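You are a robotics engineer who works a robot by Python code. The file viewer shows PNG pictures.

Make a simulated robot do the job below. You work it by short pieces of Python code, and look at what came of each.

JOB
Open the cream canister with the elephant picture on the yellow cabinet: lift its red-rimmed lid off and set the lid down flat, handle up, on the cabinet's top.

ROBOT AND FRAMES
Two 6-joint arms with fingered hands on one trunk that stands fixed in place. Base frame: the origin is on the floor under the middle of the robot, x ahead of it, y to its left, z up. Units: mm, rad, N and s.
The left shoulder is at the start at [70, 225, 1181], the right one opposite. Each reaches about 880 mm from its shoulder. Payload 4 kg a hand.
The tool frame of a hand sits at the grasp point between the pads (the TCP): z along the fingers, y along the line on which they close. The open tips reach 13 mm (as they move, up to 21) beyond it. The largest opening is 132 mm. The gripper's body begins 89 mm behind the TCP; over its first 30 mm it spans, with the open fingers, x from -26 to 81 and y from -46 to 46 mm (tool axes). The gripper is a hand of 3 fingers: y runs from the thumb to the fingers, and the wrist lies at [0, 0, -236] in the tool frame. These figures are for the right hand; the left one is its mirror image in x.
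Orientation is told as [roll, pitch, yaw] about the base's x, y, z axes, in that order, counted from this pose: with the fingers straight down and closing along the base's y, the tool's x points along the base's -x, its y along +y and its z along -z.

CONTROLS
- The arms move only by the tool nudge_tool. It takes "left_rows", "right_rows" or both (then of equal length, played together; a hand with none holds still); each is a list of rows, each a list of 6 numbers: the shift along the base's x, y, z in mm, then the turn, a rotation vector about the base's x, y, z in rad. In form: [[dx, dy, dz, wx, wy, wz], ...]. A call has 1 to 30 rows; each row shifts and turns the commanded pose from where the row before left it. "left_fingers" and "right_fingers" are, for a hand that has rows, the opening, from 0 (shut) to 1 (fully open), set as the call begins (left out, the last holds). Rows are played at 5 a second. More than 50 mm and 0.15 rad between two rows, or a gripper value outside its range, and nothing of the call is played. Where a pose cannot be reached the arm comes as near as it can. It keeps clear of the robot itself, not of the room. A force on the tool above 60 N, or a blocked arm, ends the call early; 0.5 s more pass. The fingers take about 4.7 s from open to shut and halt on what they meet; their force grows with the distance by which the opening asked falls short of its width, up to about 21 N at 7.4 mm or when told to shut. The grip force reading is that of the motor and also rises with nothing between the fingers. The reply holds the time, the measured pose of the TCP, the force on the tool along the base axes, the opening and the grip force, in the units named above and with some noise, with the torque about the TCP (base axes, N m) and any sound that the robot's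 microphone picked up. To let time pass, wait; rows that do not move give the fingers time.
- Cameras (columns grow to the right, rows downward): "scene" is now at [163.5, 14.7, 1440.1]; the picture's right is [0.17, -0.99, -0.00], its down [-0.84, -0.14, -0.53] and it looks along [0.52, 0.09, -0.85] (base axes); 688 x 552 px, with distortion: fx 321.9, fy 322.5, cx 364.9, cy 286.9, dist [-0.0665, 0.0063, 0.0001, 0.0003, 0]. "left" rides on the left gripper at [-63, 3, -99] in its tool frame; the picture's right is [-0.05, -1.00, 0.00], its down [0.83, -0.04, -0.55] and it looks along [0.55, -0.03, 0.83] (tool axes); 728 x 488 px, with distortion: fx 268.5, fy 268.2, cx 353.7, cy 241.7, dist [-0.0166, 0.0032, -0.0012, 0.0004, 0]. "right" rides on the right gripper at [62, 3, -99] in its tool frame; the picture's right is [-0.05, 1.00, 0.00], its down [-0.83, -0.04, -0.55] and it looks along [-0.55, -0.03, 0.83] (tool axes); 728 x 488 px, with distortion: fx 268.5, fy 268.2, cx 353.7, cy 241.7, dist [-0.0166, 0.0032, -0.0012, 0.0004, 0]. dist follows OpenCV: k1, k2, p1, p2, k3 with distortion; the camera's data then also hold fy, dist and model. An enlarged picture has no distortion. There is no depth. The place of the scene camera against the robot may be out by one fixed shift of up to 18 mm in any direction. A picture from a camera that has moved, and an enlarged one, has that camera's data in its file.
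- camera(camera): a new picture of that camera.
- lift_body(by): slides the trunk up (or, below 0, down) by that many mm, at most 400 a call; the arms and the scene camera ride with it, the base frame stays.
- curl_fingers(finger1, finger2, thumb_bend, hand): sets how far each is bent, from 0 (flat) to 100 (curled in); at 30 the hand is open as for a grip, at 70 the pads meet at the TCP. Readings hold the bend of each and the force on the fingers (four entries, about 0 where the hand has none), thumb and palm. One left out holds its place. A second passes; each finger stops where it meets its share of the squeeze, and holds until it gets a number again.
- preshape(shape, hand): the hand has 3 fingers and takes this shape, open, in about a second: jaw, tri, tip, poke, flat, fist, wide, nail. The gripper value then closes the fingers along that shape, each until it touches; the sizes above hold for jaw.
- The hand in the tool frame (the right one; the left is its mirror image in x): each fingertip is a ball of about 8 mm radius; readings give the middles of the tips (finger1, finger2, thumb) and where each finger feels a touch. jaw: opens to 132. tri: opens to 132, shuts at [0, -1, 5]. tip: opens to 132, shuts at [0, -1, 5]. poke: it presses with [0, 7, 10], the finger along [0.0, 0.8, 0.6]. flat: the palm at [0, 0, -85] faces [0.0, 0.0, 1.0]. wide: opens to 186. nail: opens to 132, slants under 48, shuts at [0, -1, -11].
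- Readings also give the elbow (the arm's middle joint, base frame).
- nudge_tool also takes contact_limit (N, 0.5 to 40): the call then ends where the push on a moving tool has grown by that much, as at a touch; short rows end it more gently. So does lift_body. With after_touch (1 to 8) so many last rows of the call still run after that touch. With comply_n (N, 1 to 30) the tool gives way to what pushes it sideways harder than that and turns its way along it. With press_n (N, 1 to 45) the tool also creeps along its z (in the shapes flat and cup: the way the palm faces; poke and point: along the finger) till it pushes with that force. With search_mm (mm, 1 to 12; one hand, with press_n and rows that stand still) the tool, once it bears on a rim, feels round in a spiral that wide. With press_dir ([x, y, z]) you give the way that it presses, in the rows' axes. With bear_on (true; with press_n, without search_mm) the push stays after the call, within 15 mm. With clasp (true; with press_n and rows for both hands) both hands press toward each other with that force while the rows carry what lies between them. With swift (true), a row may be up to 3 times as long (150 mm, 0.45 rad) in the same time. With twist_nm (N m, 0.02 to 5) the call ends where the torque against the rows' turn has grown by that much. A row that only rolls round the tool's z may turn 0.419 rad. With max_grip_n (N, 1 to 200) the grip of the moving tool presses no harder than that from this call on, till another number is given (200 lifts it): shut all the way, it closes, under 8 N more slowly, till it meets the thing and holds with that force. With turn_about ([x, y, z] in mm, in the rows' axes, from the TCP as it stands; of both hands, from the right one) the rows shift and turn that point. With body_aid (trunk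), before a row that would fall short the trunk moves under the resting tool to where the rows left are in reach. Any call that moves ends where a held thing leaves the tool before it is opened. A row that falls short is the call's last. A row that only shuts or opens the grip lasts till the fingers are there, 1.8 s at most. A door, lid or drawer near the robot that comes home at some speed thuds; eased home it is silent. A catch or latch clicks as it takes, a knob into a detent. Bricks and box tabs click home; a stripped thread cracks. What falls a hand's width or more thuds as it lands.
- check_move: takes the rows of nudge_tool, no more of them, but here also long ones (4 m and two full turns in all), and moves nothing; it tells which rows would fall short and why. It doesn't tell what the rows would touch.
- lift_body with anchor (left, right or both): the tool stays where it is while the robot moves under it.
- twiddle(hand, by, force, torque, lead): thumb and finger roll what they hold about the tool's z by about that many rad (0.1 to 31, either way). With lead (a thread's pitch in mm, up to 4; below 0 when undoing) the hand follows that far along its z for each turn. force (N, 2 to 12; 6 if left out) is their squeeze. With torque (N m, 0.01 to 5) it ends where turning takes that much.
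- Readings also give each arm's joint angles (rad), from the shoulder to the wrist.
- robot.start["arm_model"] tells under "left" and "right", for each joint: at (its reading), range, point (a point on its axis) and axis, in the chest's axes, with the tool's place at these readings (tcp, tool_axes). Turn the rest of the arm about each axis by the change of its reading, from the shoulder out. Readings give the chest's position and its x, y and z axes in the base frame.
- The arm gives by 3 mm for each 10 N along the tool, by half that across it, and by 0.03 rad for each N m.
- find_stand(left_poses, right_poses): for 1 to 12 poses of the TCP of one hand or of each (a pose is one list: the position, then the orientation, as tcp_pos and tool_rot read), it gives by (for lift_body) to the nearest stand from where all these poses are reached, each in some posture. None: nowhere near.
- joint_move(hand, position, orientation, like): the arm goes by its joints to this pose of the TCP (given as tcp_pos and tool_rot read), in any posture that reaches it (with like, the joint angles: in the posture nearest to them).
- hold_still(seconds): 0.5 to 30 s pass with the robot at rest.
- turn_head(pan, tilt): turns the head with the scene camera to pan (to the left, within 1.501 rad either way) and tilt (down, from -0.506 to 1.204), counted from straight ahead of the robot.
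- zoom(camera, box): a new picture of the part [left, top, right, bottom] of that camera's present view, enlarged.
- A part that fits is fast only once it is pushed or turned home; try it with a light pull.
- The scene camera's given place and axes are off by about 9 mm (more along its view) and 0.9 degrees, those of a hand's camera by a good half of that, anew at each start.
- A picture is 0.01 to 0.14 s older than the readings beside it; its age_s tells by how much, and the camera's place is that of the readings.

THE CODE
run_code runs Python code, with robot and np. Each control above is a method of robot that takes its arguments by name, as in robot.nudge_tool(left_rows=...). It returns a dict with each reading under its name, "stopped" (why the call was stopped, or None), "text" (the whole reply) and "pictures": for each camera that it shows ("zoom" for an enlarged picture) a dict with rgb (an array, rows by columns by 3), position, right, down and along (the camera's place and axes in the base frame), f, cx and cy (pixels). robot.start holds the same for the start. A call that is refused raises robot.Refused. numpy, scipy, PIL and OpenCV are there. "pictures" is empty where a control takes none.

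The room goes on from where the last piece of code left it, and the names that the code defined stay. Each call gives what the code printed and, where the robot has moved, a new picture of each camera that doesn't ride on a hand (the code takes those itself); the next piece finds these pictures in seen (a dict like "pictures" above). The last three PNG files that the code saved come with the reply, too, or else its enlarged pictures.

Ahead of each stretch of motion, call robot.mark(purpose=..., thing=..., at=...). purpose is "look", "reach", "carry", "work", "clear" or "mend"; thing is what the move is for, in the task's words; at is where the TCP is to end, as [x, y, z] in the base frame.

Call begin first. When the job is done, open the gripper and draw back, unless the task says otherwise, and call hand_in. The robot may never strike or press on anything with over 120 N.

Request:
begin()

```text
The code runs in /workdir/runs/start0.
time: 0.0
left_tcp_pos: [439.8, 439.2, 1020.6]
left_tool_rot: [0.012, 0.049, -0.009]
left_ft_force: [-0.9, -0.8, -0.5]
left_torque: [0.04, -0.02, -0.02]
left_finger_gap: 131.9
left_grasp_force: 0.1
left_shape: jaw
left_bend: [30.0, 30.0, 30.0]
left_finger forces: [0.0, 0.0, 0.0, 0.1, 0.0, 0.0]
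left_fingertips: [[-11.9, 74.0, 4.7], [12.2, 74.2, 5.4], [0.0, -75.1, 4.6]]
left_joint angles: [2.995, 0.998, 0.0, 1.892, 2.075, 1.29, -1.295]
left_elbow: [124.3, 497.2, 1346.9]
right_tcp_pos: [658.0, -224.4, 939.2]
right_tool_rot: [0.001, 0.003, 0.0]
right_ft_force: [0.8, 0.3, -0.5]
right_torque: [0.04, -0.02, -0.01]
right_finger_gap: 131.9
right_grasp_force: 0.0
right_shape: jaw
right_bend: [30.0, 30.0, 30.0]
right_finger forces: [0.0, 0.0, 0.0, 0.0, 0.1, 0.0]
right_fingertips: [[12.3, 73.8, 4.4], [-11.8, 73.6, 5.3], [-0.2, -75.1, 4.2]]
right_joint angles: [2.166, 0.0, 0.0, 1.175, 0.0, -0.974, -1.571]
right_elbow: [353.5, -225.2, 1338.3]
trunk travel left (down, up): [-714.0, 126.0]
chest position: [23.0, 0.2, 1179.3]
chest axes: [[0.9998, 0.0, -0.0196], [0.0, 1.0, -0.0001], [0.0196, 0.0001, 0.9998]]
head pan, tilt: [0.169, 0.995]
at 0 s; pictures: scene
```

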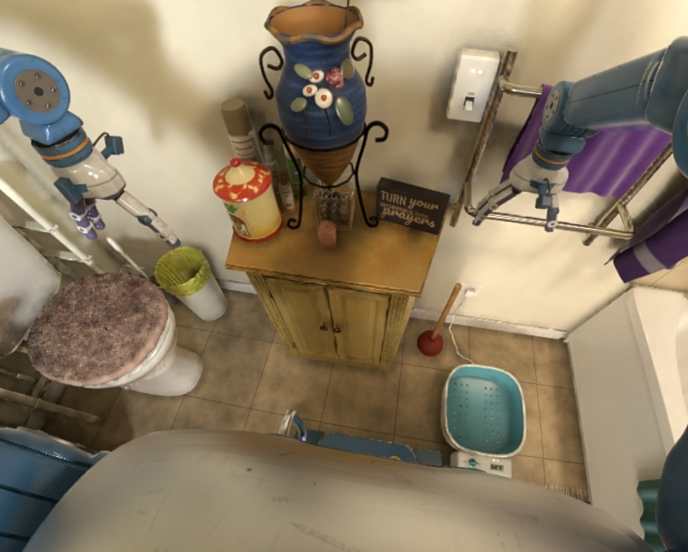

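```python
from PIL import Image
print(robot.start.keys())
print(robot.start['arm_model'])
p=robot.start['pictures']['scene']
print({k:v for k,v in p.items() if k!='rgb'})
z=robot.zoom(camera='scene',box=[190,130,330,260]); z1=z['pictures']['zoom']
print({k:v for k,v in z1.items() if k!='rgb'}, z1['rgb'].shape)
Image.fromarray(z1['rgb']).save('z1.png')
z=robot.zoom(camera='scene',box=[200,110,470,320]); z2=z['pictures']['zoom']
Image.fromarray(z2['rgb']).save('z2.png')
l=robot.camera(camera='left')['pictures']['left']
Image.fromarray(l['rgb']).save('l0.png')
l0=l
print({k:v for k,v in l.items() if k!='rgb'})
```

```text
dict_keys(['stopped', 'text', 'time', 'left_tcp_pos', 'left_tool_rot', 'left_ft_force', 'left_torque', 'left_finger_gap', 'left_grasp_force', 'left_shape', 'left_bend', 'left_finger forces', 'left_fingertips', 'left_joint angles', 'left_elbow', 'right_tcp_pos', 'right_tool_rot', 'right_ft_force', 'right_torque', 'right_finger_gap', 'right_grasp_force', 'right_shape', 'right_bend', 'right_finger forces', 'right_fingertips', 'right_joint angles', 'right_elbow', 'trunk travel left (down, up)', 'chest position', 'chest axes', 'head pan, tilt', 'pictures', 'arm_model'])
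{'left': {'at': [2.99533, 0.99885, 0.0, 1.89211, 2.07467, 1.28945, -1.29591], 'range': [[-1.15192, 2.96706], [-0.40143, 2.56563], [0.0, 0.0], [0.03491, 2.51327], [-2.86234, 2.86234], [-2.00713, 2.00713], [-3.00197, 3.00197]], 'point': [[46.9, 154.9, 1.3], [46.9, 224.9, 1.3], [53.5, 306.3, 53.2], [98.7, 496.1, 170.7], [203.4, 493.1, 155.4], [401.9, 435.8, 92.9], [401.4, 436.4, 37.9]], 'axis': [[0.0, -1.0, -0.0001], [-0.992, 0.0, 0.1263], [0.0, 0.0, 0.0], [-0.1062, 0.5414, -0.834], [-0.9196, 0.2656, 0.2895], [0.2799, 0.96, 0.0087], [0.0094, -0.0118, 0.9999]], 'slides': [False, False, False, False, False, False, False], 'tcp': [399.7, 438.5, -143.4], 'tool_axes': [[-0.9999, 0.0087, 0.0095], [0.0088, 0.9999, 0.0117], [-0.0094, 0.0118, -0.9999]]}, 'right': {'at': [2.16578, 0.0, 0.0, 1.17391, 0.0, -0.97424, -1.5708], 'range': [[-1.15192, 2.96706], [-0.40143, 2.56563], [0.0, 0.0], [0.03491, 2.51327], [-2.86234, 2.86234], [-2.00713, 2.00713], [-3.00197, 3.00197]], 'point': [[46.9, -155.1, 1.2], [46.9, -225.1, 1.2], [125.9, -225.1, 57.0], [327.7, -225.1, 162.7], [429.7, -225.1, 134.2], [612.7, -225.1, 19.7], [614.7, -225.1, -35.3]], 'axis': [[0.0, -1.0, -0.0001], [0.5766, 0.0001, -0.817], [0.0, 0.0, 0.0], [0.0, 1.0, 0.0], [0.8476, 0.0, -0.5307], [0.0, -1.0, 0.0], [0.0371, 0.0, -0.9993]], 'slides': [False, False, False, False, False, False, False], 'tcp': [621.4, -225.1, -216.5], 'tool_axes': [[-0.9993, 0.0, -0.0371], [0.0, 1.0, 0.0], [0.0371, 0.0, -0.9993]]}}
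{'position': array([ 163.5,   14.7, 1440.1]), 'right': array([ 0.1676, -0.9858, -0.0032]), 'down': array([-0.8372, -0.1406, -0.5286]), 'along': array([ 0.5206,  0.0913, -0.8489]), 'f': 321.9, 'cx': 364.9, 'cy': 286.9, 'fy': 322.5, 'dist': array([-0.0665,  0.0063,  0.0001,  0.0003,  0.    ]), 'model': 'radial', 'age_s': 0.026}
{'position': array([ 163.5,   14.7, 1440.1]), 'right': array([ 0.1676, -0.9858, -0.0032]), 'down': array([-0.8372, -0.1406, -0.5286]), 'along': array([ 0.5206,  0.0913, -0.8489]), 'f': 1300.1, 'cx': 781.2, 'cy': 656.5, 'age_s': 0.026} (548, 688, 3)
{'position': array([ 505.6,  440.1, 1116.8]), 'right': array([ 0.0426, -0.999 , -0.0142]), 'down': array([-0.8026, -0.0427,  0.5949]), 'along': array([-0.5949, -0.0139, -0.8036]), 'f': 268.5, 'cx': 353.7, 'cy': 241.7, 'fy': 268.2, 'dist': array([-0.0166,  0.0032, -0.0012,  0.0004,  0.    ]), 'model': 'radial', 'age_s': 0.045}
at 0 s; pictures: z1.png, z2.png, l0.png
```

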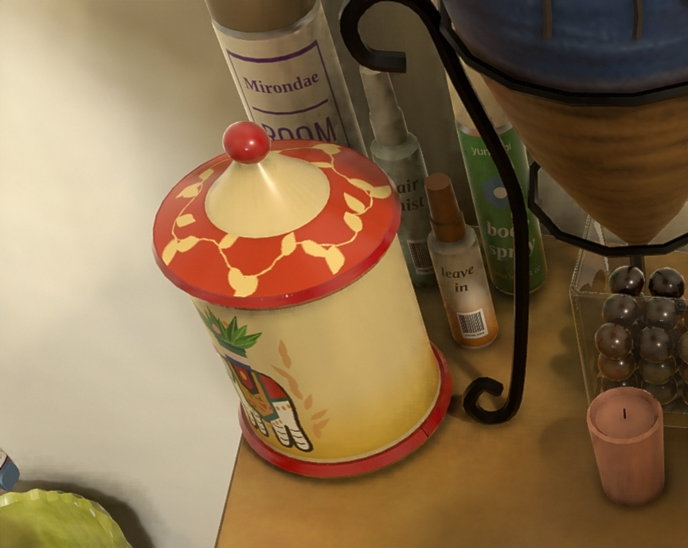

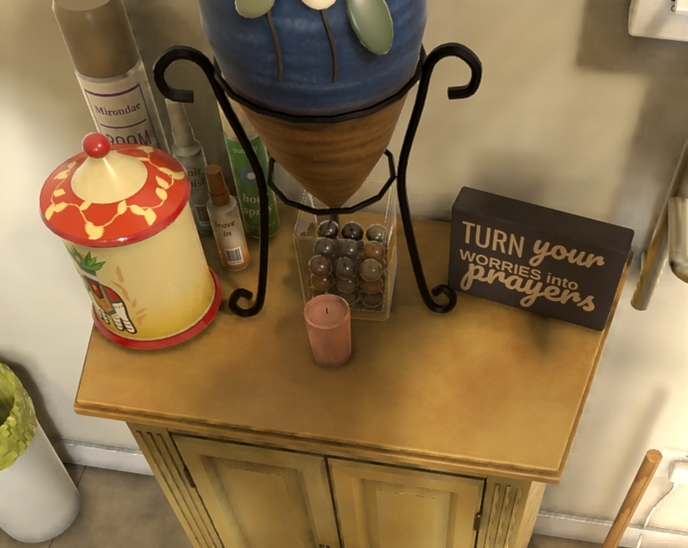

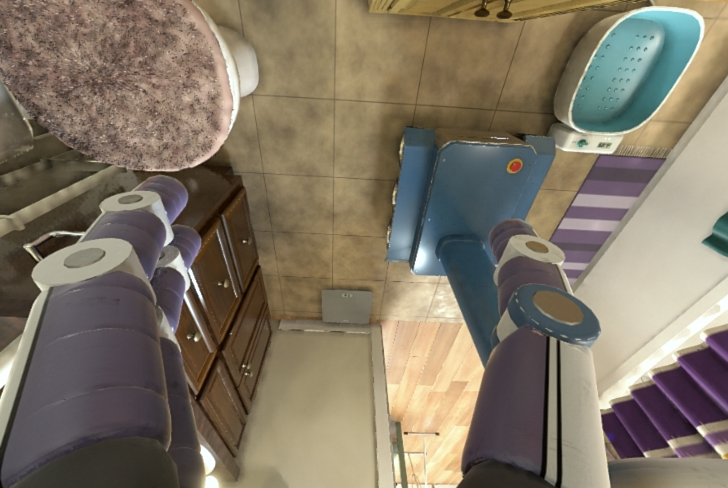

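```python
r0=robot.camera(camera='right')['pictures']['right']
Image.fromarray(r0['rgb']).save('r0.png')
print({k:v for k,v in r0.items() if k!='rgb'})
s0=robot.camera(camera='scene')['pictures']['scene']
Image.fromarray(s0['rgb']).resize((1376,1104),Image.LANCZOS).save('s0.png')
print({k:v for k,v in z2.items() if k!='rgb'})
```

```text
{'position': array([ 594.7, -222.3, 1039.6]), 'right': array([0.0527, 0.9986, 0.0012]), 'down': array([ 0.8317, -0.0446,  0.5534]), 'along': array([ 0.5527, -0.0283, -0.8329]), 'f': 268.5, 'cx': 353.7, 'cy': 241.7, 'fy': 268.2, 'dist': array([-0.0166,  0.0032, -0.0012,  0.0004,  0.    ]), 'model': 'radial', 'age_s': 0.028}
{'position': array([ 163.5,   14.7, 1440.1]), 'right': array([ 0.1676, -0.9858, -0.0032]), 'down': array([-0.8372, -0.1406, -0.5286]), 'along': array([ 0.5206,  0.0913, -0.8489]), 'f': 791.9, 'cx': 422.1, 'cy': 458.5, 'age_s': 0.026}
at 0 s; pictures: r0.png, s0.png
```

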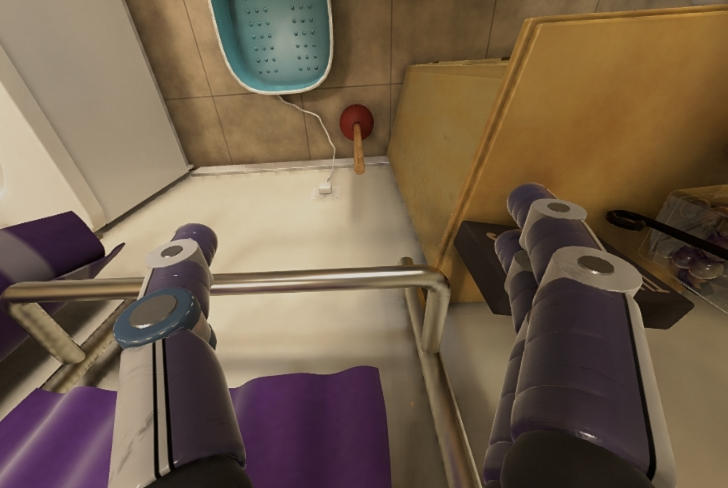

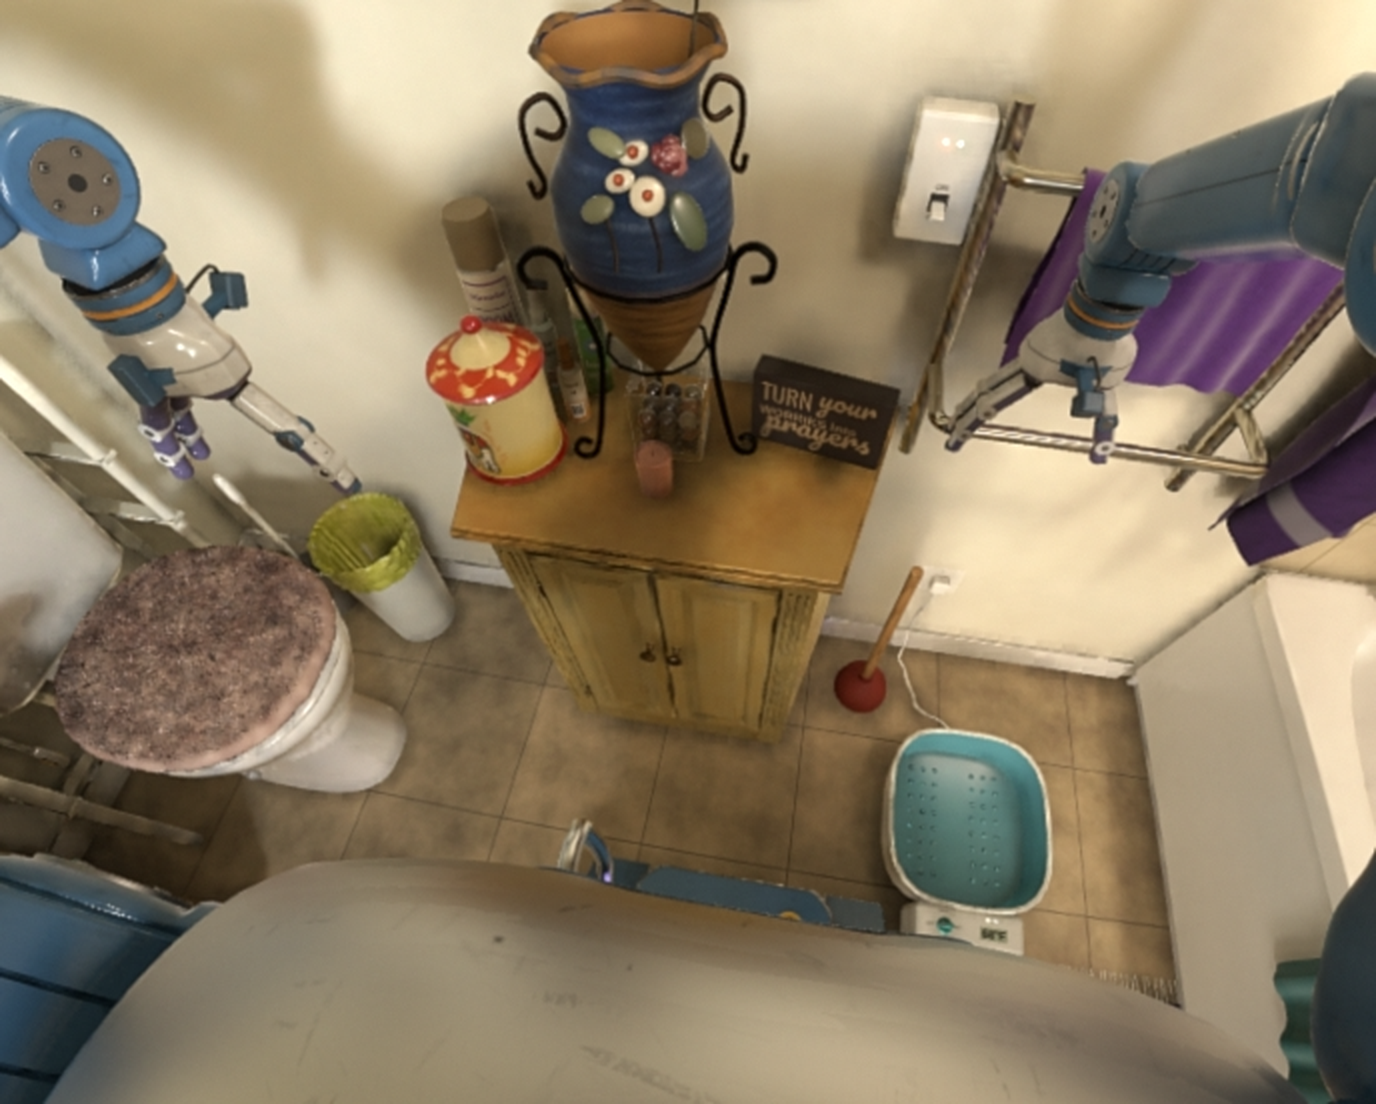

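```python
import cv2
def ray(p,u,v):
    if 'dist' in p and p['dist'] is not None:
        K=np.array([[p['f'],0,p['cx']],[0,p.get('fy',p['f']),p['cy']],[0,0,1]])
        x,y=cv2.undistortPointsIter(np.array([[[u,v]]],float),K,np.array(p['dist']),None,None,(3,100,1e-9))[0,0]
    else:
        x,y=(u-p['cx'])/p['f'],(v-p['cy'])/p['f']
    d=np.array(p['along'])+x*np.array(p['right'])+y*np.array(p['down'])
    return np.array(p['position'],float),d/np.linalg.norm(d)
def proj(p,P):
    P=np.atleast_2d(np.array(P,float))-np.array(p['position'])
    Z=P@p['along']; x=P@p['right']/Z; y=P@p['down']/Z
    if 'dist' in p and p['dist'] is not None:
        k1,k2,p1,p2,k3=p['dist']; r2=x*x+y*y; c=1+k1*r2+k2*r2*r2+k3*r2**3
        x,y=x*c+2*p1*x*y+p2*(r2+2*x*x), y*c+p1*(r2+2*y*y)+2*p2*x*y
    return np.stack([p['cx']+p['f']*x,p['cy']+p.get('fy',p['f'])*y],1)
def tri(*rays):
    A=np.zeros((3,3));b=np.zeros(3)
    for o,d in rays:
        M=np.eye(3)-np.outer(d,d);A+=M;b+=M@o
    P=np.linalg.solve(A,b)
    return P,[round(float(np.linalg.norm(np.cross(P-o,d))),1) for o,d in rays]
def onz(p,u,v,z):
    o,d=ray(p,u,v); return o+d*(z-o[2])/d[2]
def zm(cam,box,name):
    z=robot.zoom(camera=cam,box=box)['pictures']['zoom']; Image.fromarray(z['rgb']).save(name); return z
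rz1=zm('right',[440,0,728,250],'rz1.png')
rz2=zm('right',[440,160,728,380],'rz2.png')
sz3=zm('scene',[330,170,470,310],'sz3.png')
```

```text
at 0 s; pictures: rz1.png, rz2.png, sz3.png
```

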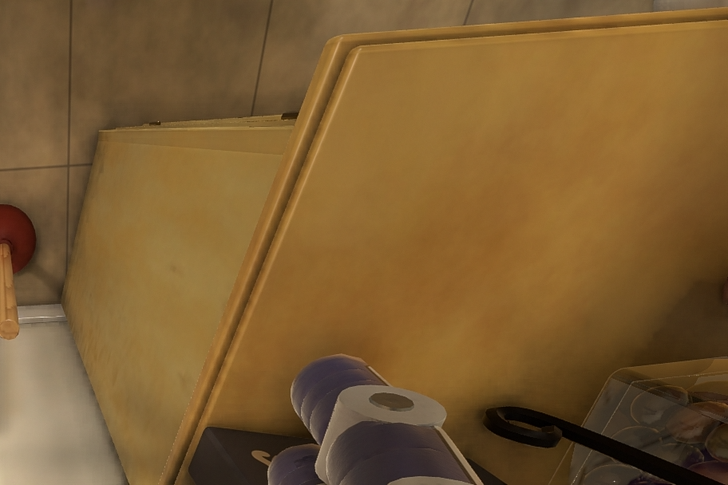

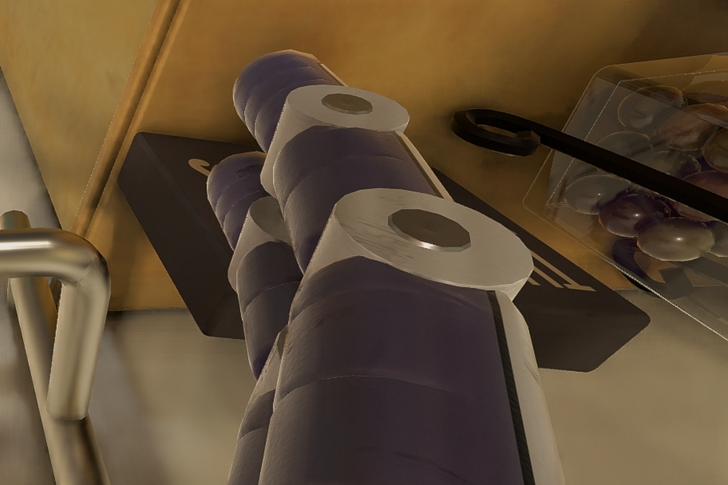

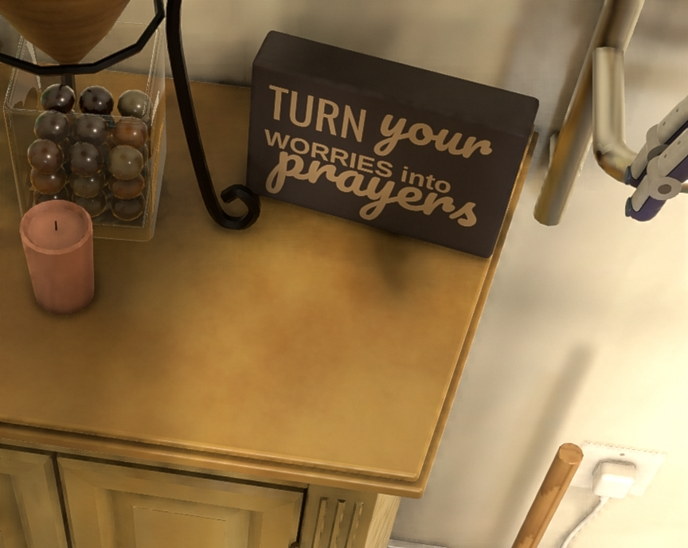

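```python
for n,a,pb,b in [('corner',(416,477),rz1,(356,49)),('lip',(421,494),rz1,(333,37)),('signBR',(490,258),rz2,(137,132)),('signTLf',(253,66),rz2,(650,318)),('signTLb',(269,31),rz2,(590,372)),('signTRb',(539,99),rz2,(205,335))]:
    print(n,*tri(ray(sz3,*a),ray(pb,*b)))
print('plunger top',tri(ray(sz3,570,452),ray(r0,359.5,169)))
print('floor corner',tri(ray(s0,778/2,741/2),ray(rz1,100,131)))
print('floor corner',tri(ray(s0,1136/2,682/2),ray(r0,191,168)))
```

```text
corner [581.85112389 -55.05526869 754.8781415 ] [12.0, 12.0]
lip [576.31514768 -60.66936179 744.34520977] [12.2, 12.2]
signBR [773.81664121 -89.18761643 751.34006685] [11.7, 11.7]
signTLf [809.86999402  95.83191005 869.48887584] [9.7, 9.7]
signTLb [845.79103288  90.7495962  869.78009414] [9.7, 9.7]
signTRb [816.4307494  -93.02361723 863.82033915] [9.3, 9.3]
plunger top (array([ 775.99768726, -208.59573829,  521.97442008]), [13.5, 13.5])
floor corner (array([618.14133828, -29.40929661, -15.84556926]), [18.3, 18.3])
floor corner (array([ 887.54875745, -846.6526482 ,   39.3563561 ]), [8.3, 8.3])
at 0 s; pictures: none, as the robot has not moved
```

```python
from scipy.spatial.transform import Rotation as Rot
R0=np.diag([-1.,1,-1])
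def toolR(rpy): return Rot.from_euler('xyz',rpy).as_matrix()@R0
def rpyof(R): return Rot.from_matrix(R@R0).as_euler('xyz')
st=robot.start
def tips(st,h):
    return np.array(st[h+'_tcp_pos'])+np.array(st[h+'_fingertips'])@toolR(st[h+'_tool_rot']).T
def draw(p,pts,name,r=None):
    im=p['rgb'].copy()
    for P in pts:
        u,v=proj(p,P)[0]
        rr=3 if r is None else r*p['f']/((np.array(P)-p['position'])@p['along'])
        cv2.circle(im,(int(round(u*16)),int(round(v*16))),int(rr*16),(0,255,0),1,cv2.LINE_AA,4)
    Image.fromarray(im).save(name)
a1=zm('scene',[60,190,200,260],'a1.png');draw(a1,tips(st,'left'),'a1.png',8)
a2=zm('scene',[460,180,580,245],'a2.png');draw(a2,tips(st,'right'),'a2.png',8)
print(proj(a1,tips(st,'left')),proj(a2,tips(st,'right')))
draw(r0,tips(st,'right'),'a3.png',8)
print(toolR(st['left_tool_rot'])@[-63,3,-99]+st['left_tcp_pos'])
```

```text
[[308.46786678 337.56075946]
 [270.74574465 383.20941569]
 [643.11396162 414.26176408]] [[124.31831737 390.01992136]
 [122.55247438 345.63220929]
 [523.86454816 414.4202569 ]]
[ 507.58841801  440.40177366 1116.42424601]
at 0 s; pictures: a1.png, a2.png, a3.png
```

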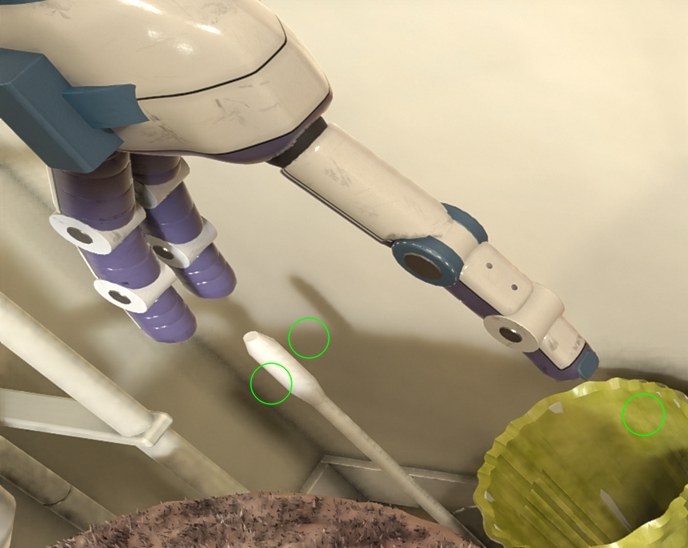

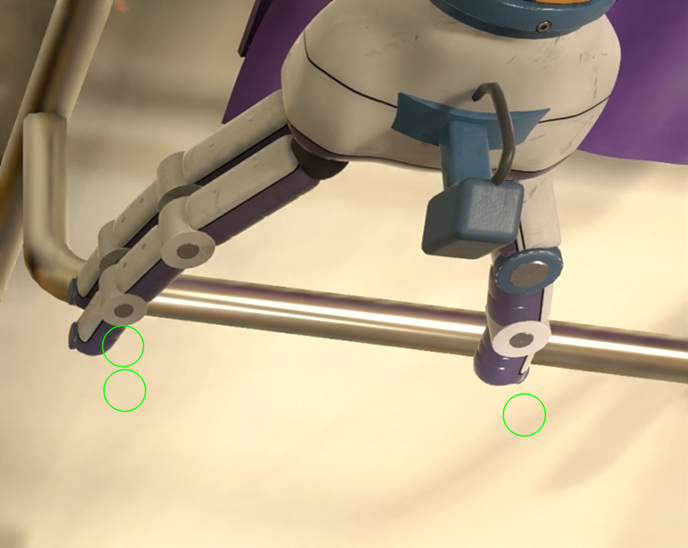

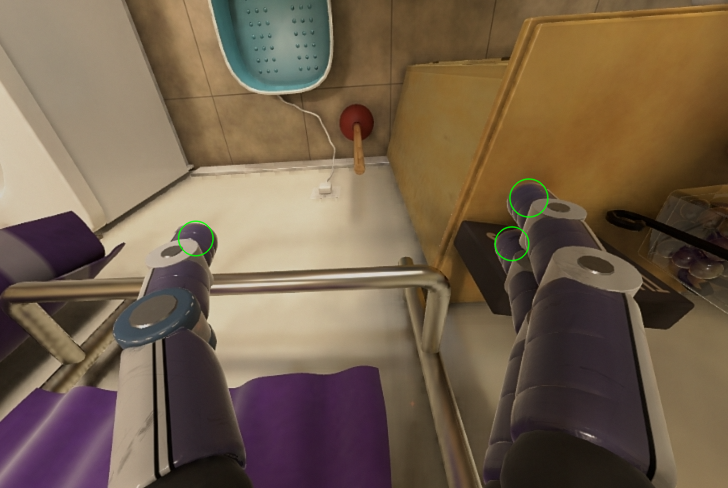

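```python
from scipy.optimize import least_squares
def adj(p,x):
    q=dict(p); R=Rot.from_rotvec(x[3:6]).as_matrix()
    q['position']=np.array(p['position'])+x[:3]
    for k in('right','down','along'): q[k]=R@np.array(p[k])
    return q
TL=tips(st,'left');TR=tips(st,'right')
known=[(a1,(213,275),TL[0]),(a1,(172,320),TL[1]),(a1,(569,358),TL[2]),(a2,(92,335),TR[0]),(a2,(499,362),TR[2])]
pairs=[(sz3,(416,477),rz1,(356,49)),(sz3,(421,494),rz1,(333,37)),(sz3,(490,258),rz2,(137,132)),(sz3,(253,66),rz2,(650,318)),(sz3,(269,31),rz2,(590,372)),(sz3,(539,99),rz2,(205,335)),(sz3,(570,452),r0,(359.5,169))]
def res(x):
    r=[]
    for p,uv,P in known:
        o,d=ray(adj(p,x[:6]),*uv); r+=list(np.cross(P-o,d)/1.5)
    for pa,a,pb,b in pairs:
        o1,d1=ray(adj(pa,x[:6]),*a);o2,d2=ray(adj(pb,x[6:12]),*b)
        n=np.cross(d1,d2);n/=np.linalg.norm(n); r.append((o1-o2)@n/2)
    r+=list(x[:3]/12)+list(x[3:6]/0.012)+list(x[6:9]/3)+list(x[9:12]/0.006)
    return np.array(r)
f=least_squares(res,np.zeros(12),x_scale=[10]*3+[.01]*3+[10]*3+[.01]*3)
print(f.x.round(4),f.fun.round(1)); X=f.x
for pa,a,pb,b in pairs: print(tri(ray(adj(pa,X[:6]),*a),ray(adj(pb,X[6:]),*b)))
print('floor corner',tri(ray(adj(s0,X),778/2,741/2),ray(adj(rz1,X[6:]),100,131)))
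# floor orthophotos
def ortho(p,z,xr,yr,s):
    xs=np.arange(xr[1],xr[0],-s);ys=np.arange(yr[1],yr[0],-s)
    G=np.stack([*np.meshgrid(xs,ys,indexing='ij'),np.full((len(xs),len(ys)),z)],-1)
    uv=proj(p,G.reshape(-1,3)).reshape(len(xs),len(ys),2).astype(np.float32)
    return cv2.remap(p['rgb'],uv[...,0],uv[...,1],cv2.INTER_CUBIC)
o=[ortho(p,0,(100,1000),(-700,700),2) for p in (adj(s0,X),adj(r0,X[6:]),l0)]
Image.fromarray(np.vstack([np.hstack([o[0],o[1]]),np.hstack([o[2],((o[0].astype(int)+np.maximum(o[1],o[2]))//2).astype(np.uint8)])])).save('o.png')
draw(l0,TL,'a3.png',8)
```

```text
[-1.55980e+00 -8.76640e+00 -2.26578e+01 -1.53000e-02  4.00000e-03
 -4.40000e-03 -8.10300e-01  2.87300e-01 -1.09020e+00 -6.00000e-04
  1.50000e-03  5.00000e-04] [ 0.3 -0.   0.2  0.4 -0.3 -0.1 -0.6  0.3 -0.1  0.1 -0.1  0.1 -0.2 -0.2
 -0.1 -0.   0.3 -0.3 -0.3  0.1  0.1  0.  -0.1 -0.7 -1.9 -1.3  0.3 -0.4
 -0.3  0.1 -0.4 -0.1  0.3  0.1]
(array([573.22077933, -65.82648106, 754.35988431]), [0.0, 0.0])
(array([567.85068343, -71.21710261, 743.5305549 ]), [0.3, 0.3])
(array([ 753.17539501, -101.94566887,  761.76555263]), [0.3, 0.3])
(array([786.64575291,  72.62997965, 873.49119961]), [0.3, 0.3])
(array([819.20384067,  66.97139758, 874.72931364]), [0.1, 0.1])
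(array([ 784.49580949, -107.4751642 ,  876.41251593]), [0.1, 0.1])
(array([ 766.8077836 , -219.39426632,  518.31986457]), [0.0, 0.0])
floor corner (array([606.94292935, -47.16732161,   0.94894338]), [1.8, 1.8])
at 0 s; pictures: o.png, a3.png
```

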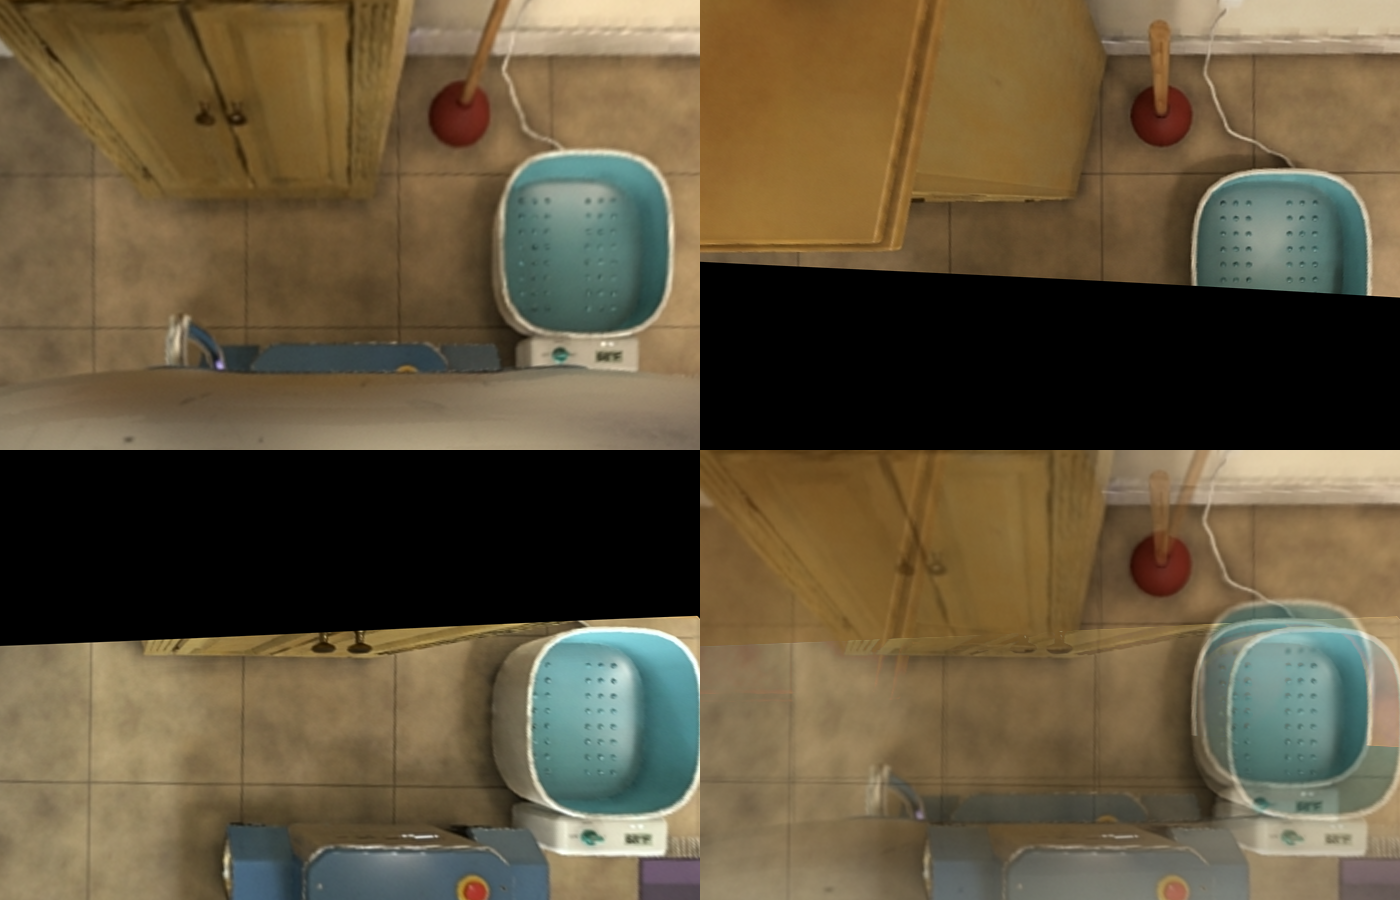

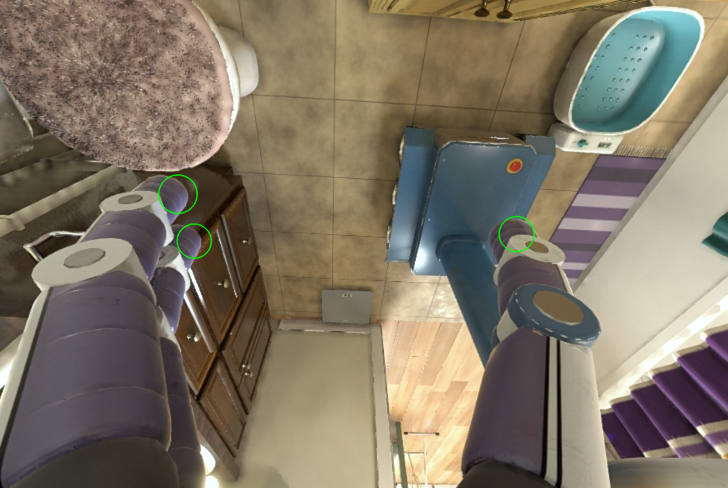

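```python
ZT=758
c1=adj(zm('scene',[205,150,300,245],'c1.png'),X)
Image.fromarray(c1['rgb']).resize((1376,1096),Image.LANCZOS).save('c1.png')
Z1=adj(z1,X);Z2=adj(z2,X)
def circ(P):
    P=np.array(P)[:,:2];A=np.c_[2*P,np.ones(len(P))];s=np.linalg.lstsq(A,(P**2).sum(1),rcond=None)[0]
    r=np.sqrt(s[2]+s[0]**2+s[1]**2);return s[:2].round(1),round(r,1),(np.linalg.norm(P-s[:2],axis=1)-r).round(1)
print(circ([onz(Z1,*uv,ZT) for uv in [(243,437),(260,458),(300,474),(340,477),(380,468),(420,445),(445,412),(452,385)]]))
for z in (890,900,910,920,930,940):
    print(z,circ([onz(Z1,*uv,z) for uv in [(153,240),(165,272),(200,297),(250,307),(300,303),(350,282),(390,245),(401,210),(385,172),(340,146),(180,185)]]))
for z in (950,960,970,980,990): 
    P=onz(Z1,246,142,z);print(P, 23.5/Z1['f']*((P-Z1['position'])@Z1['along']))
im=ortho(Z2,ZT,(520,920),(-150,480),0.5)
for x in range(550,920,50):
    cv2.line(im,(0,(920-x)*2),(1260,(920-x)*2),(0,255,255),1);cv2.putText(im,str(x),(0,(920-x)*2),0,.5,(0,0,255),1)
for y in range(-100,480,50):
    cv2.line(im,((480-y)*2,0),((480-y)*2,800),(0,255,255),1);cv2.putText(im,str(y),((480-y)*2,790),0,.5,(0,0,255),1)
Image.fromarray(im).save('o.png')
```

```text
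(array([716.6, 388.9]), np.float64(71.3), array([-0.1,  0.4, -0.7,  0.1,  0.3,  0.2, -0.5,  0.2]))
890 (array([731.8, 397.6]), np.float64(72.4), array([-0.2, -0.5, -0.4, -0.1,  1.1,  0.3, -0.2, -0.6, -0.7,  0.7,  0.5]))
900 (array([721. , 390.2]), np.float64(71.0), array([-0.2, -0.5, -0.4, -0.1,  1.1,  0.3, -0.2, -0.6, -0.6,  0.7,  0.5]))
910 (array([710.2, 382.8]), np.float64(69.7), array([-0.2, -0.5, -0.4, -0.1,  1.1,  0.3, -0.2, -0.5, -0.6,  0.7,  0.5]))
920 (array([699.4, 375.3]), np.float64(68.3), array([-0.2, -0.5, -0.4, -0.1,  1.1,  0.3, -0.2, -0.5, -0.6,  0.7,  0.4]))
930 (array([688.6, 367.9]), np.float64(66.9), array([-0.2, -0.5, -0.4, -0.1,  1.1,  0.3, -0.2, -0.5, -0.6,  0.7,  0.4]))
940 (array([677.8, 360.5]), np.float64(65.5), array([-0.2, -0.5, -0.4, -0.1,  1. ,  0.2, -0.2, -0.5, -0.6,  0.7,  0.4]))
[724.88404599 393.87620689 950.        ] 12.999861090656783
[712.84097663 385.57694358 960.        ] 12.721754788368502
[700.79790728 377.27768027 970.        ] 12.443648486080221
[688.75483792 368.97841697 980.        ] 12.165542183791938
[676.71176857 360.67915366 990.        ] 11.88743588150366
at 0 s; pictures: c1.png, o.png
```

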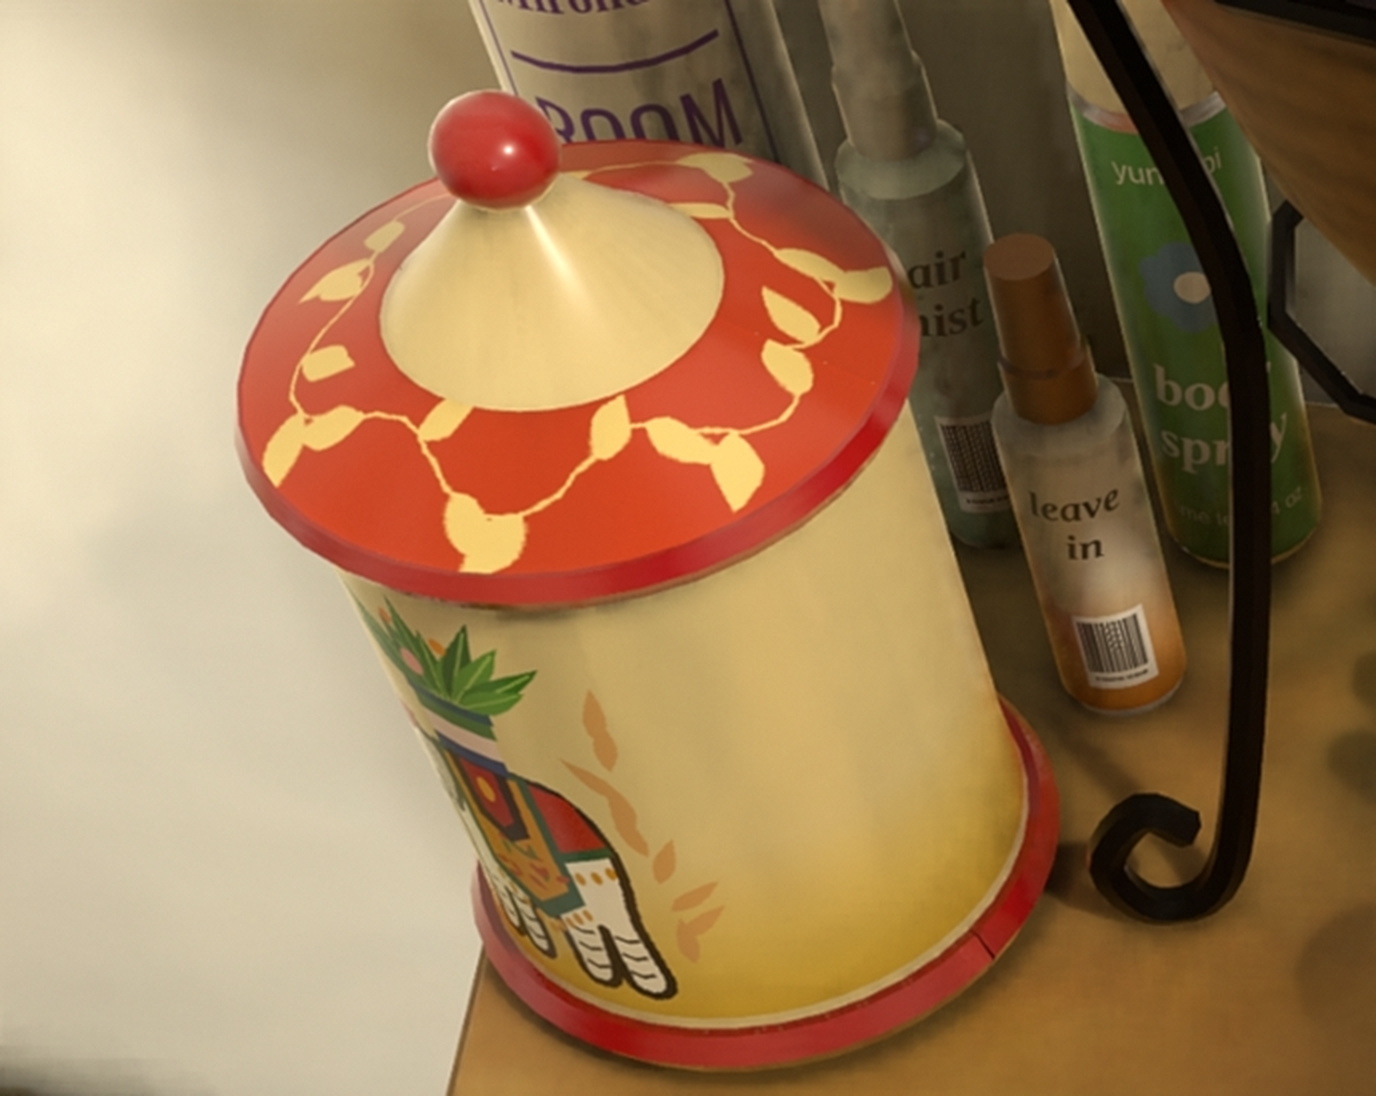

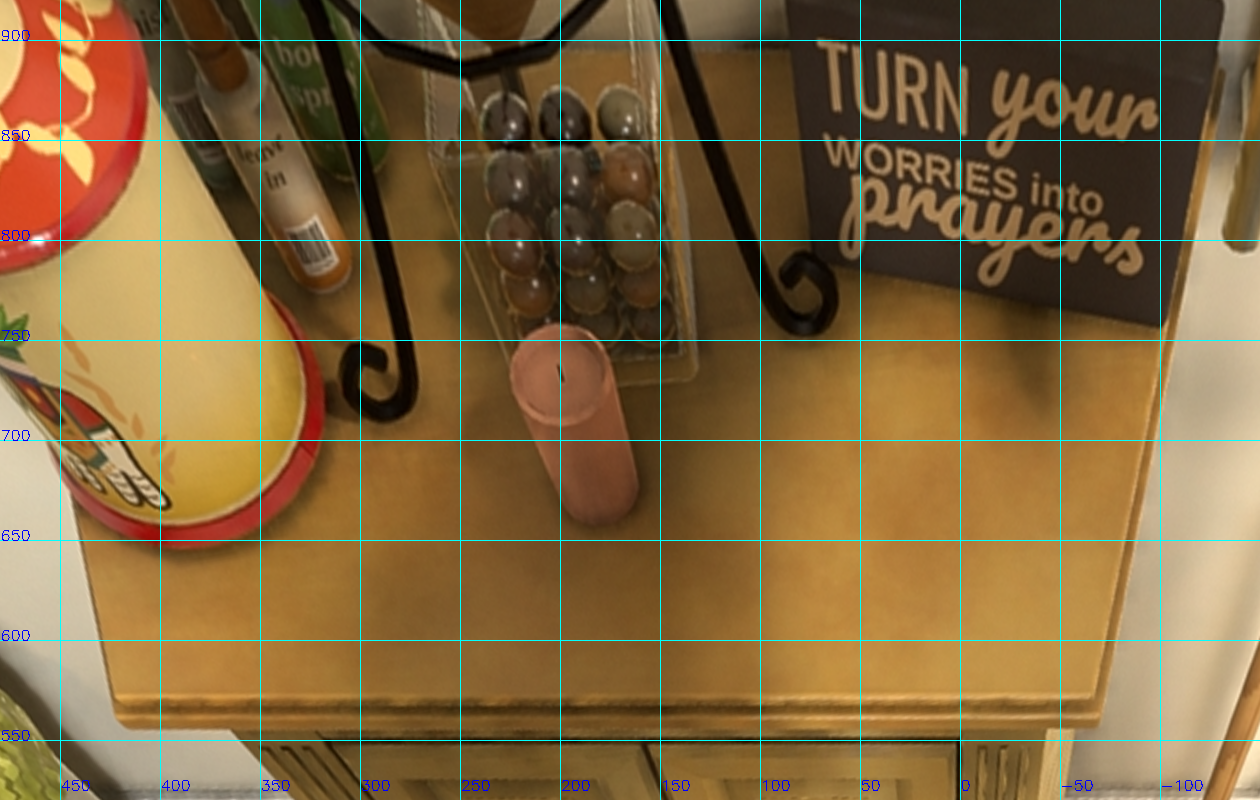

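```python
def onplane(p,u,v,A,B):
    o,d=ray(p,u,v);t=np.array([B[0]-A[0],B[1]-A[1],0.]);n=np.cross(t,[0,0,1])
    return o+d*((np.array([A[0],A[1],0])-o)@n)/(d@n)
FL=onz(Z2,247,316,ZT);FR=onz(Z2,441,312,ZT);print(FL,FR)
m=(FL+FR)/2;t=FL-FR;n=np.array([t[1],-t[0],0]);C=m+n/(2*np.sqrt(3));print('C',C)
for uv in [(155,75),(180,46),(190,100),(170,95),(220,85),(262,170),(230,300)]: print('L',uv,onplane(Z2,*uv,C,FL).round())
for uv in [(481,70),(455,43),(450,97),(425,70),(400,170),(456,297)]: print('R',uv,onplane(Z2,*uv,C,FR).round())
S0=adj(s0,X)
for uv in [(552/2,200/2),(735/2,200/2),(520/2,120/2),(748/2,100/2),(530/2,50/2),(728/2,45/2),(659/2,372/2)]:
    print('vase',onplane(S0,*uv,C,C+[-0.3,1,0]).round())
print('candle top',onplane(Z2,327,311,(678,182),(678-30,282)))
print('spray top',[onplane(S0,466/2,210/2,(x,0),(x,100)).round() for x in (810,830,860)])
def rv(Ra,Rb): return Rot.from_matrix(Rb@Ra.T).as_rotvec()
Rs=toolR(st['left_tool_rot']);Ps=np.array(st['left_tcp_pos'])
for pitch,yaw in [(0,0),(-.2,0),(-.3,0),(-.2,-.4),(-.3,-.4),(-.35,-.5)]:
    Rg=toolR([0,pitch,yaw])
    W=[[700,392,1010],[716,388,962],[716,388,1000],[600,370,1000],[570,150,950],[660,20,860],[660,20,820]]
    rows=[list(np.array(W[0])-Ps)+list(rv(Rs,Rg))]+[list(np.array(W[i+1],float)-W[i])+[0,0,0] for i in range(len(W)-1)]
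    print(pitch,yaw,Rg[:,2].round(2),robot.check_move(left_rows=[[float(v) for v in r] for r in rows])['text'])
```

```text
[710.34724699 283.48726972 758.        ] [752.8936539   75.10437403 758.        ]
C [791.7754109  191.57791162 758.        ]
L (155, 75) [ 696.  300. 1047.]
L (180, 46) [ 712.  281. 1063.]
L (190, 100) [ 710.  284. 1018.]
L (170, 95) [ 700.  295. 1028.]
L (220, 85) [ 728.  263. 1022.]
L (262, 170) [743. 247. 930.]
L (230, 300) [702. 293. 791.]
R (481, 70) [ 745.   52. 1049.]
R (455, 43) [ 752.   74. 1064.]
R (450, 97) [ 753.   76. 1018.]
R (425, 70) [ 761.   98. 1034.]
R (400, 170) [768. 122. 927.]
R (456, 297) [748.  59. 790.]
vase [ 765.  281. 1080.]
vase [ 818.  105. 1068.]
vase [ 761.  294. 1155.]
vase [ 821.   95. 1161.]
vase [ 767.  274. 1209.]
vase [ 815.  113. 1205.]
vase [790. 196. 851.]
candle top [678.3957428  180.68085734 820.60974098]
spray top [array([ 810.,  406., 1036.]), array([ 830.,  418., 1025.]), array([ 860.,  436., 1007.])]
0 0 [ 0.  0. -1.] left hand would fall short: row 1, 2, 3, 4, 5, 6, 7 (row 1: joint 4 at its end (1 is at the shoulder); short by 89.0 mm and 0.017 rad; another posture of the arm reaches the last pose; with body_aid the robot looks for a place from which the rows are in reach)
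left fingertips at the last pose, as now bent (base frame): [[671.0, 94.0, 816.0], [647.0, 94.0, 816.0], [659.0, -55.0, 817.0]]
-0.2 0 [ 0.2   0.   -0.98] left hand would fall short: row 1, 2, 3, 4, 5, 6, 7 (row 1: joint 4 at its end (1 is at the shoulder); short by 67.0 mm and 0.052 rad; the last pose is in reach with the trunk moved by 100.0 mm; with body_aid the robot looks for a place from which the rows are in reach)
left fingertips at the last pose, as now bent (base frame): [[671.0, 94.0, 818.0], [648.0, 94.0, 813.0], [660.0, -55.0, 817.0]]
-0.3 0 [ 0.3   0.   -0.96] left hand would fall short: row 1, 2, 3, 4, 5, 6, 7 (row 1: joint 4 at its end (1 is at the shoulder); short by 51.0 mm and 0.052 rad; the last pose is in reach with the trunk moved by 100.0 mm; with body_aid the robot looks for a place from which the rows are in reach)
left fingertips at the last pose, as now bent (base frame): [[672.0, 94.0, 819.0], [649.0, 94.0, 812.0], [660.0, -55.0, 817.0]]
-0.2 -0.4 [ 0.18 -0.08 -0.98] left hand would fall short: row 1, 2, 3, 4, 5, 6, 7 (row 1: joint 4 at its end (1 is at the shoulder); short by 85.0 mm and 0.14 rad; the last pose is in reach with the trunk moved by 50.0 mm; with body_aid the robot looks for a place from which the rows are in reach)
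left fingertips at the last pose, as now bent (base frame): [[699.0, 83.0, 818.0], [678.0, 92.0, 813.0], [630.0, -50.0, 817.0]]
-0.3 -0.4 [ 0.27 -0.12 -0.96] left hand would fall short: row 1, 2, 3, 4, 5, 6, 7 (row 1: joint 4 at its end (1 is at the shoulder); short by 82.0 mm and 0.157 rad; the last pose is in reach with the trunk moved by 50.0 mm; with body_aid the robot looks for a place from which the rows are in reach)
left fingertips at the last pose, as now bent (base frame): [[699.0, 83.0, 819.0], [678.0, 92.0, 812.0], [631.0, -50.0, 817.0]]
-0.35 -0.5 [ 0.3  -0.16 -0.94] left hand would fall short: row 1, 2, 3, 4, 5, 6, 7 (row 1: joint 4 at its end (1 is at the shoulder); short by 86.0 mm and 0.209 rad; the last pose is in reach with the trunk moved by 50.0 mm; with body_aid the robot looks for a place from which the rows are in reach)
left fingertips at the last pose, as now bent (base frame): [[706.0, 78.0, 820.0], [686.0, 89.0, 812.0], [624.0, -47.0, 817.0]]
at 0 s; pictures: scene
```

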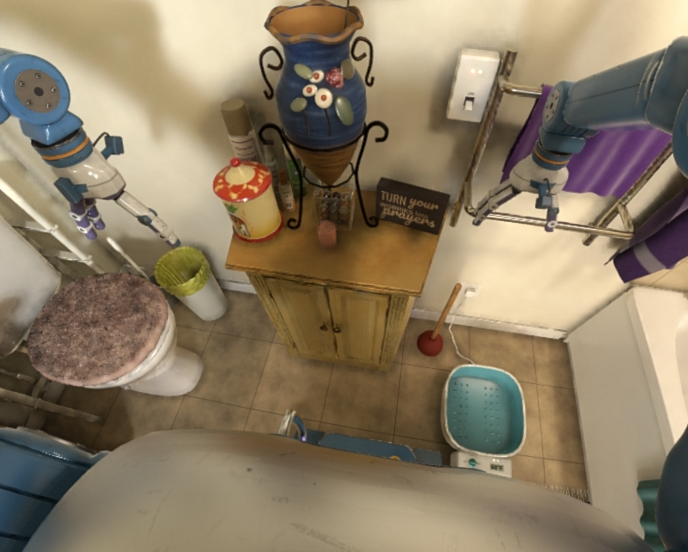

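```python
M=st['arm_model']['left'];at=np.array(M['at']);rng=np.array(M['range']);PT=np.array(M['point']);AX=np.array(M['axis'])
CH=np.array(st['chest position']);CA=np.array(st['chest axes']).T
def fk(q,dz=0,full=False):
    R=np.eye(3);t=np.zeros(3);pts=[]
    for i in range(7):
        pts.append(R@PT[i]+t)
        if i==2: continue
        Ri=cv2.Rodrigues(AX[i]/np.linalg.norm(AX[i])*(q[i]-at[i]))[0]
        t=t+R@(PT[i]-Ri@PT[i]);R=R@Ri
    P=CA@(R@np.array(M['tcp'])+t)+CH+[0,0,dz];Rt=CA@R@np.array(M['tool_axes']).T
    if full: return P,Rt,np.array(pts)@CA.T+CH+[0,0,dz]
    return P,Rt
P,R,pts=fk(at,full=True);print(P,rpyof(R),pts.round(),Ps,st['left_tool_rot'])
print(Rs.T@(pts[5]-Ps))
for pitch,yaw in [(-.3,0),(-.4,0),(-.5,0),(-.6,0),(-.5,.3)]:
    print(pitch,yaw,robot.find_stand(left_poses=[[716,388,960,0,pitch,yaw],[716,388,1000,0,pitch,yaw],[660,25,815,0,pitch,yaw-.5]])['text'])
```

```text
[ 419.80942  438.68566 1028.05071] [ 0.01143877  0.02910137 -0.00870028] [[  70.  155. 1180.]
 [  70.  225. 1180.]
 [  78.  307. 1231.]
 [ 125.  496. 1348.]
 [ 229.  493. 1331.]
 [ 427.  436. 1264.]
 [ 425.  437. 1209.]] [ 439.8  439.2 1020.6] [0.012, 0.049, -0.009]
[  25.04912352   -0.39614649 -242.74724838]
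-0.3 0 by: 0.0
-0.4 0 by: 100.0
-0.5 0 by: 100.0
-0.6 0 by: 100.0
-0.5 0.3 by: 100.0
at 0 s; pictures: scene
```

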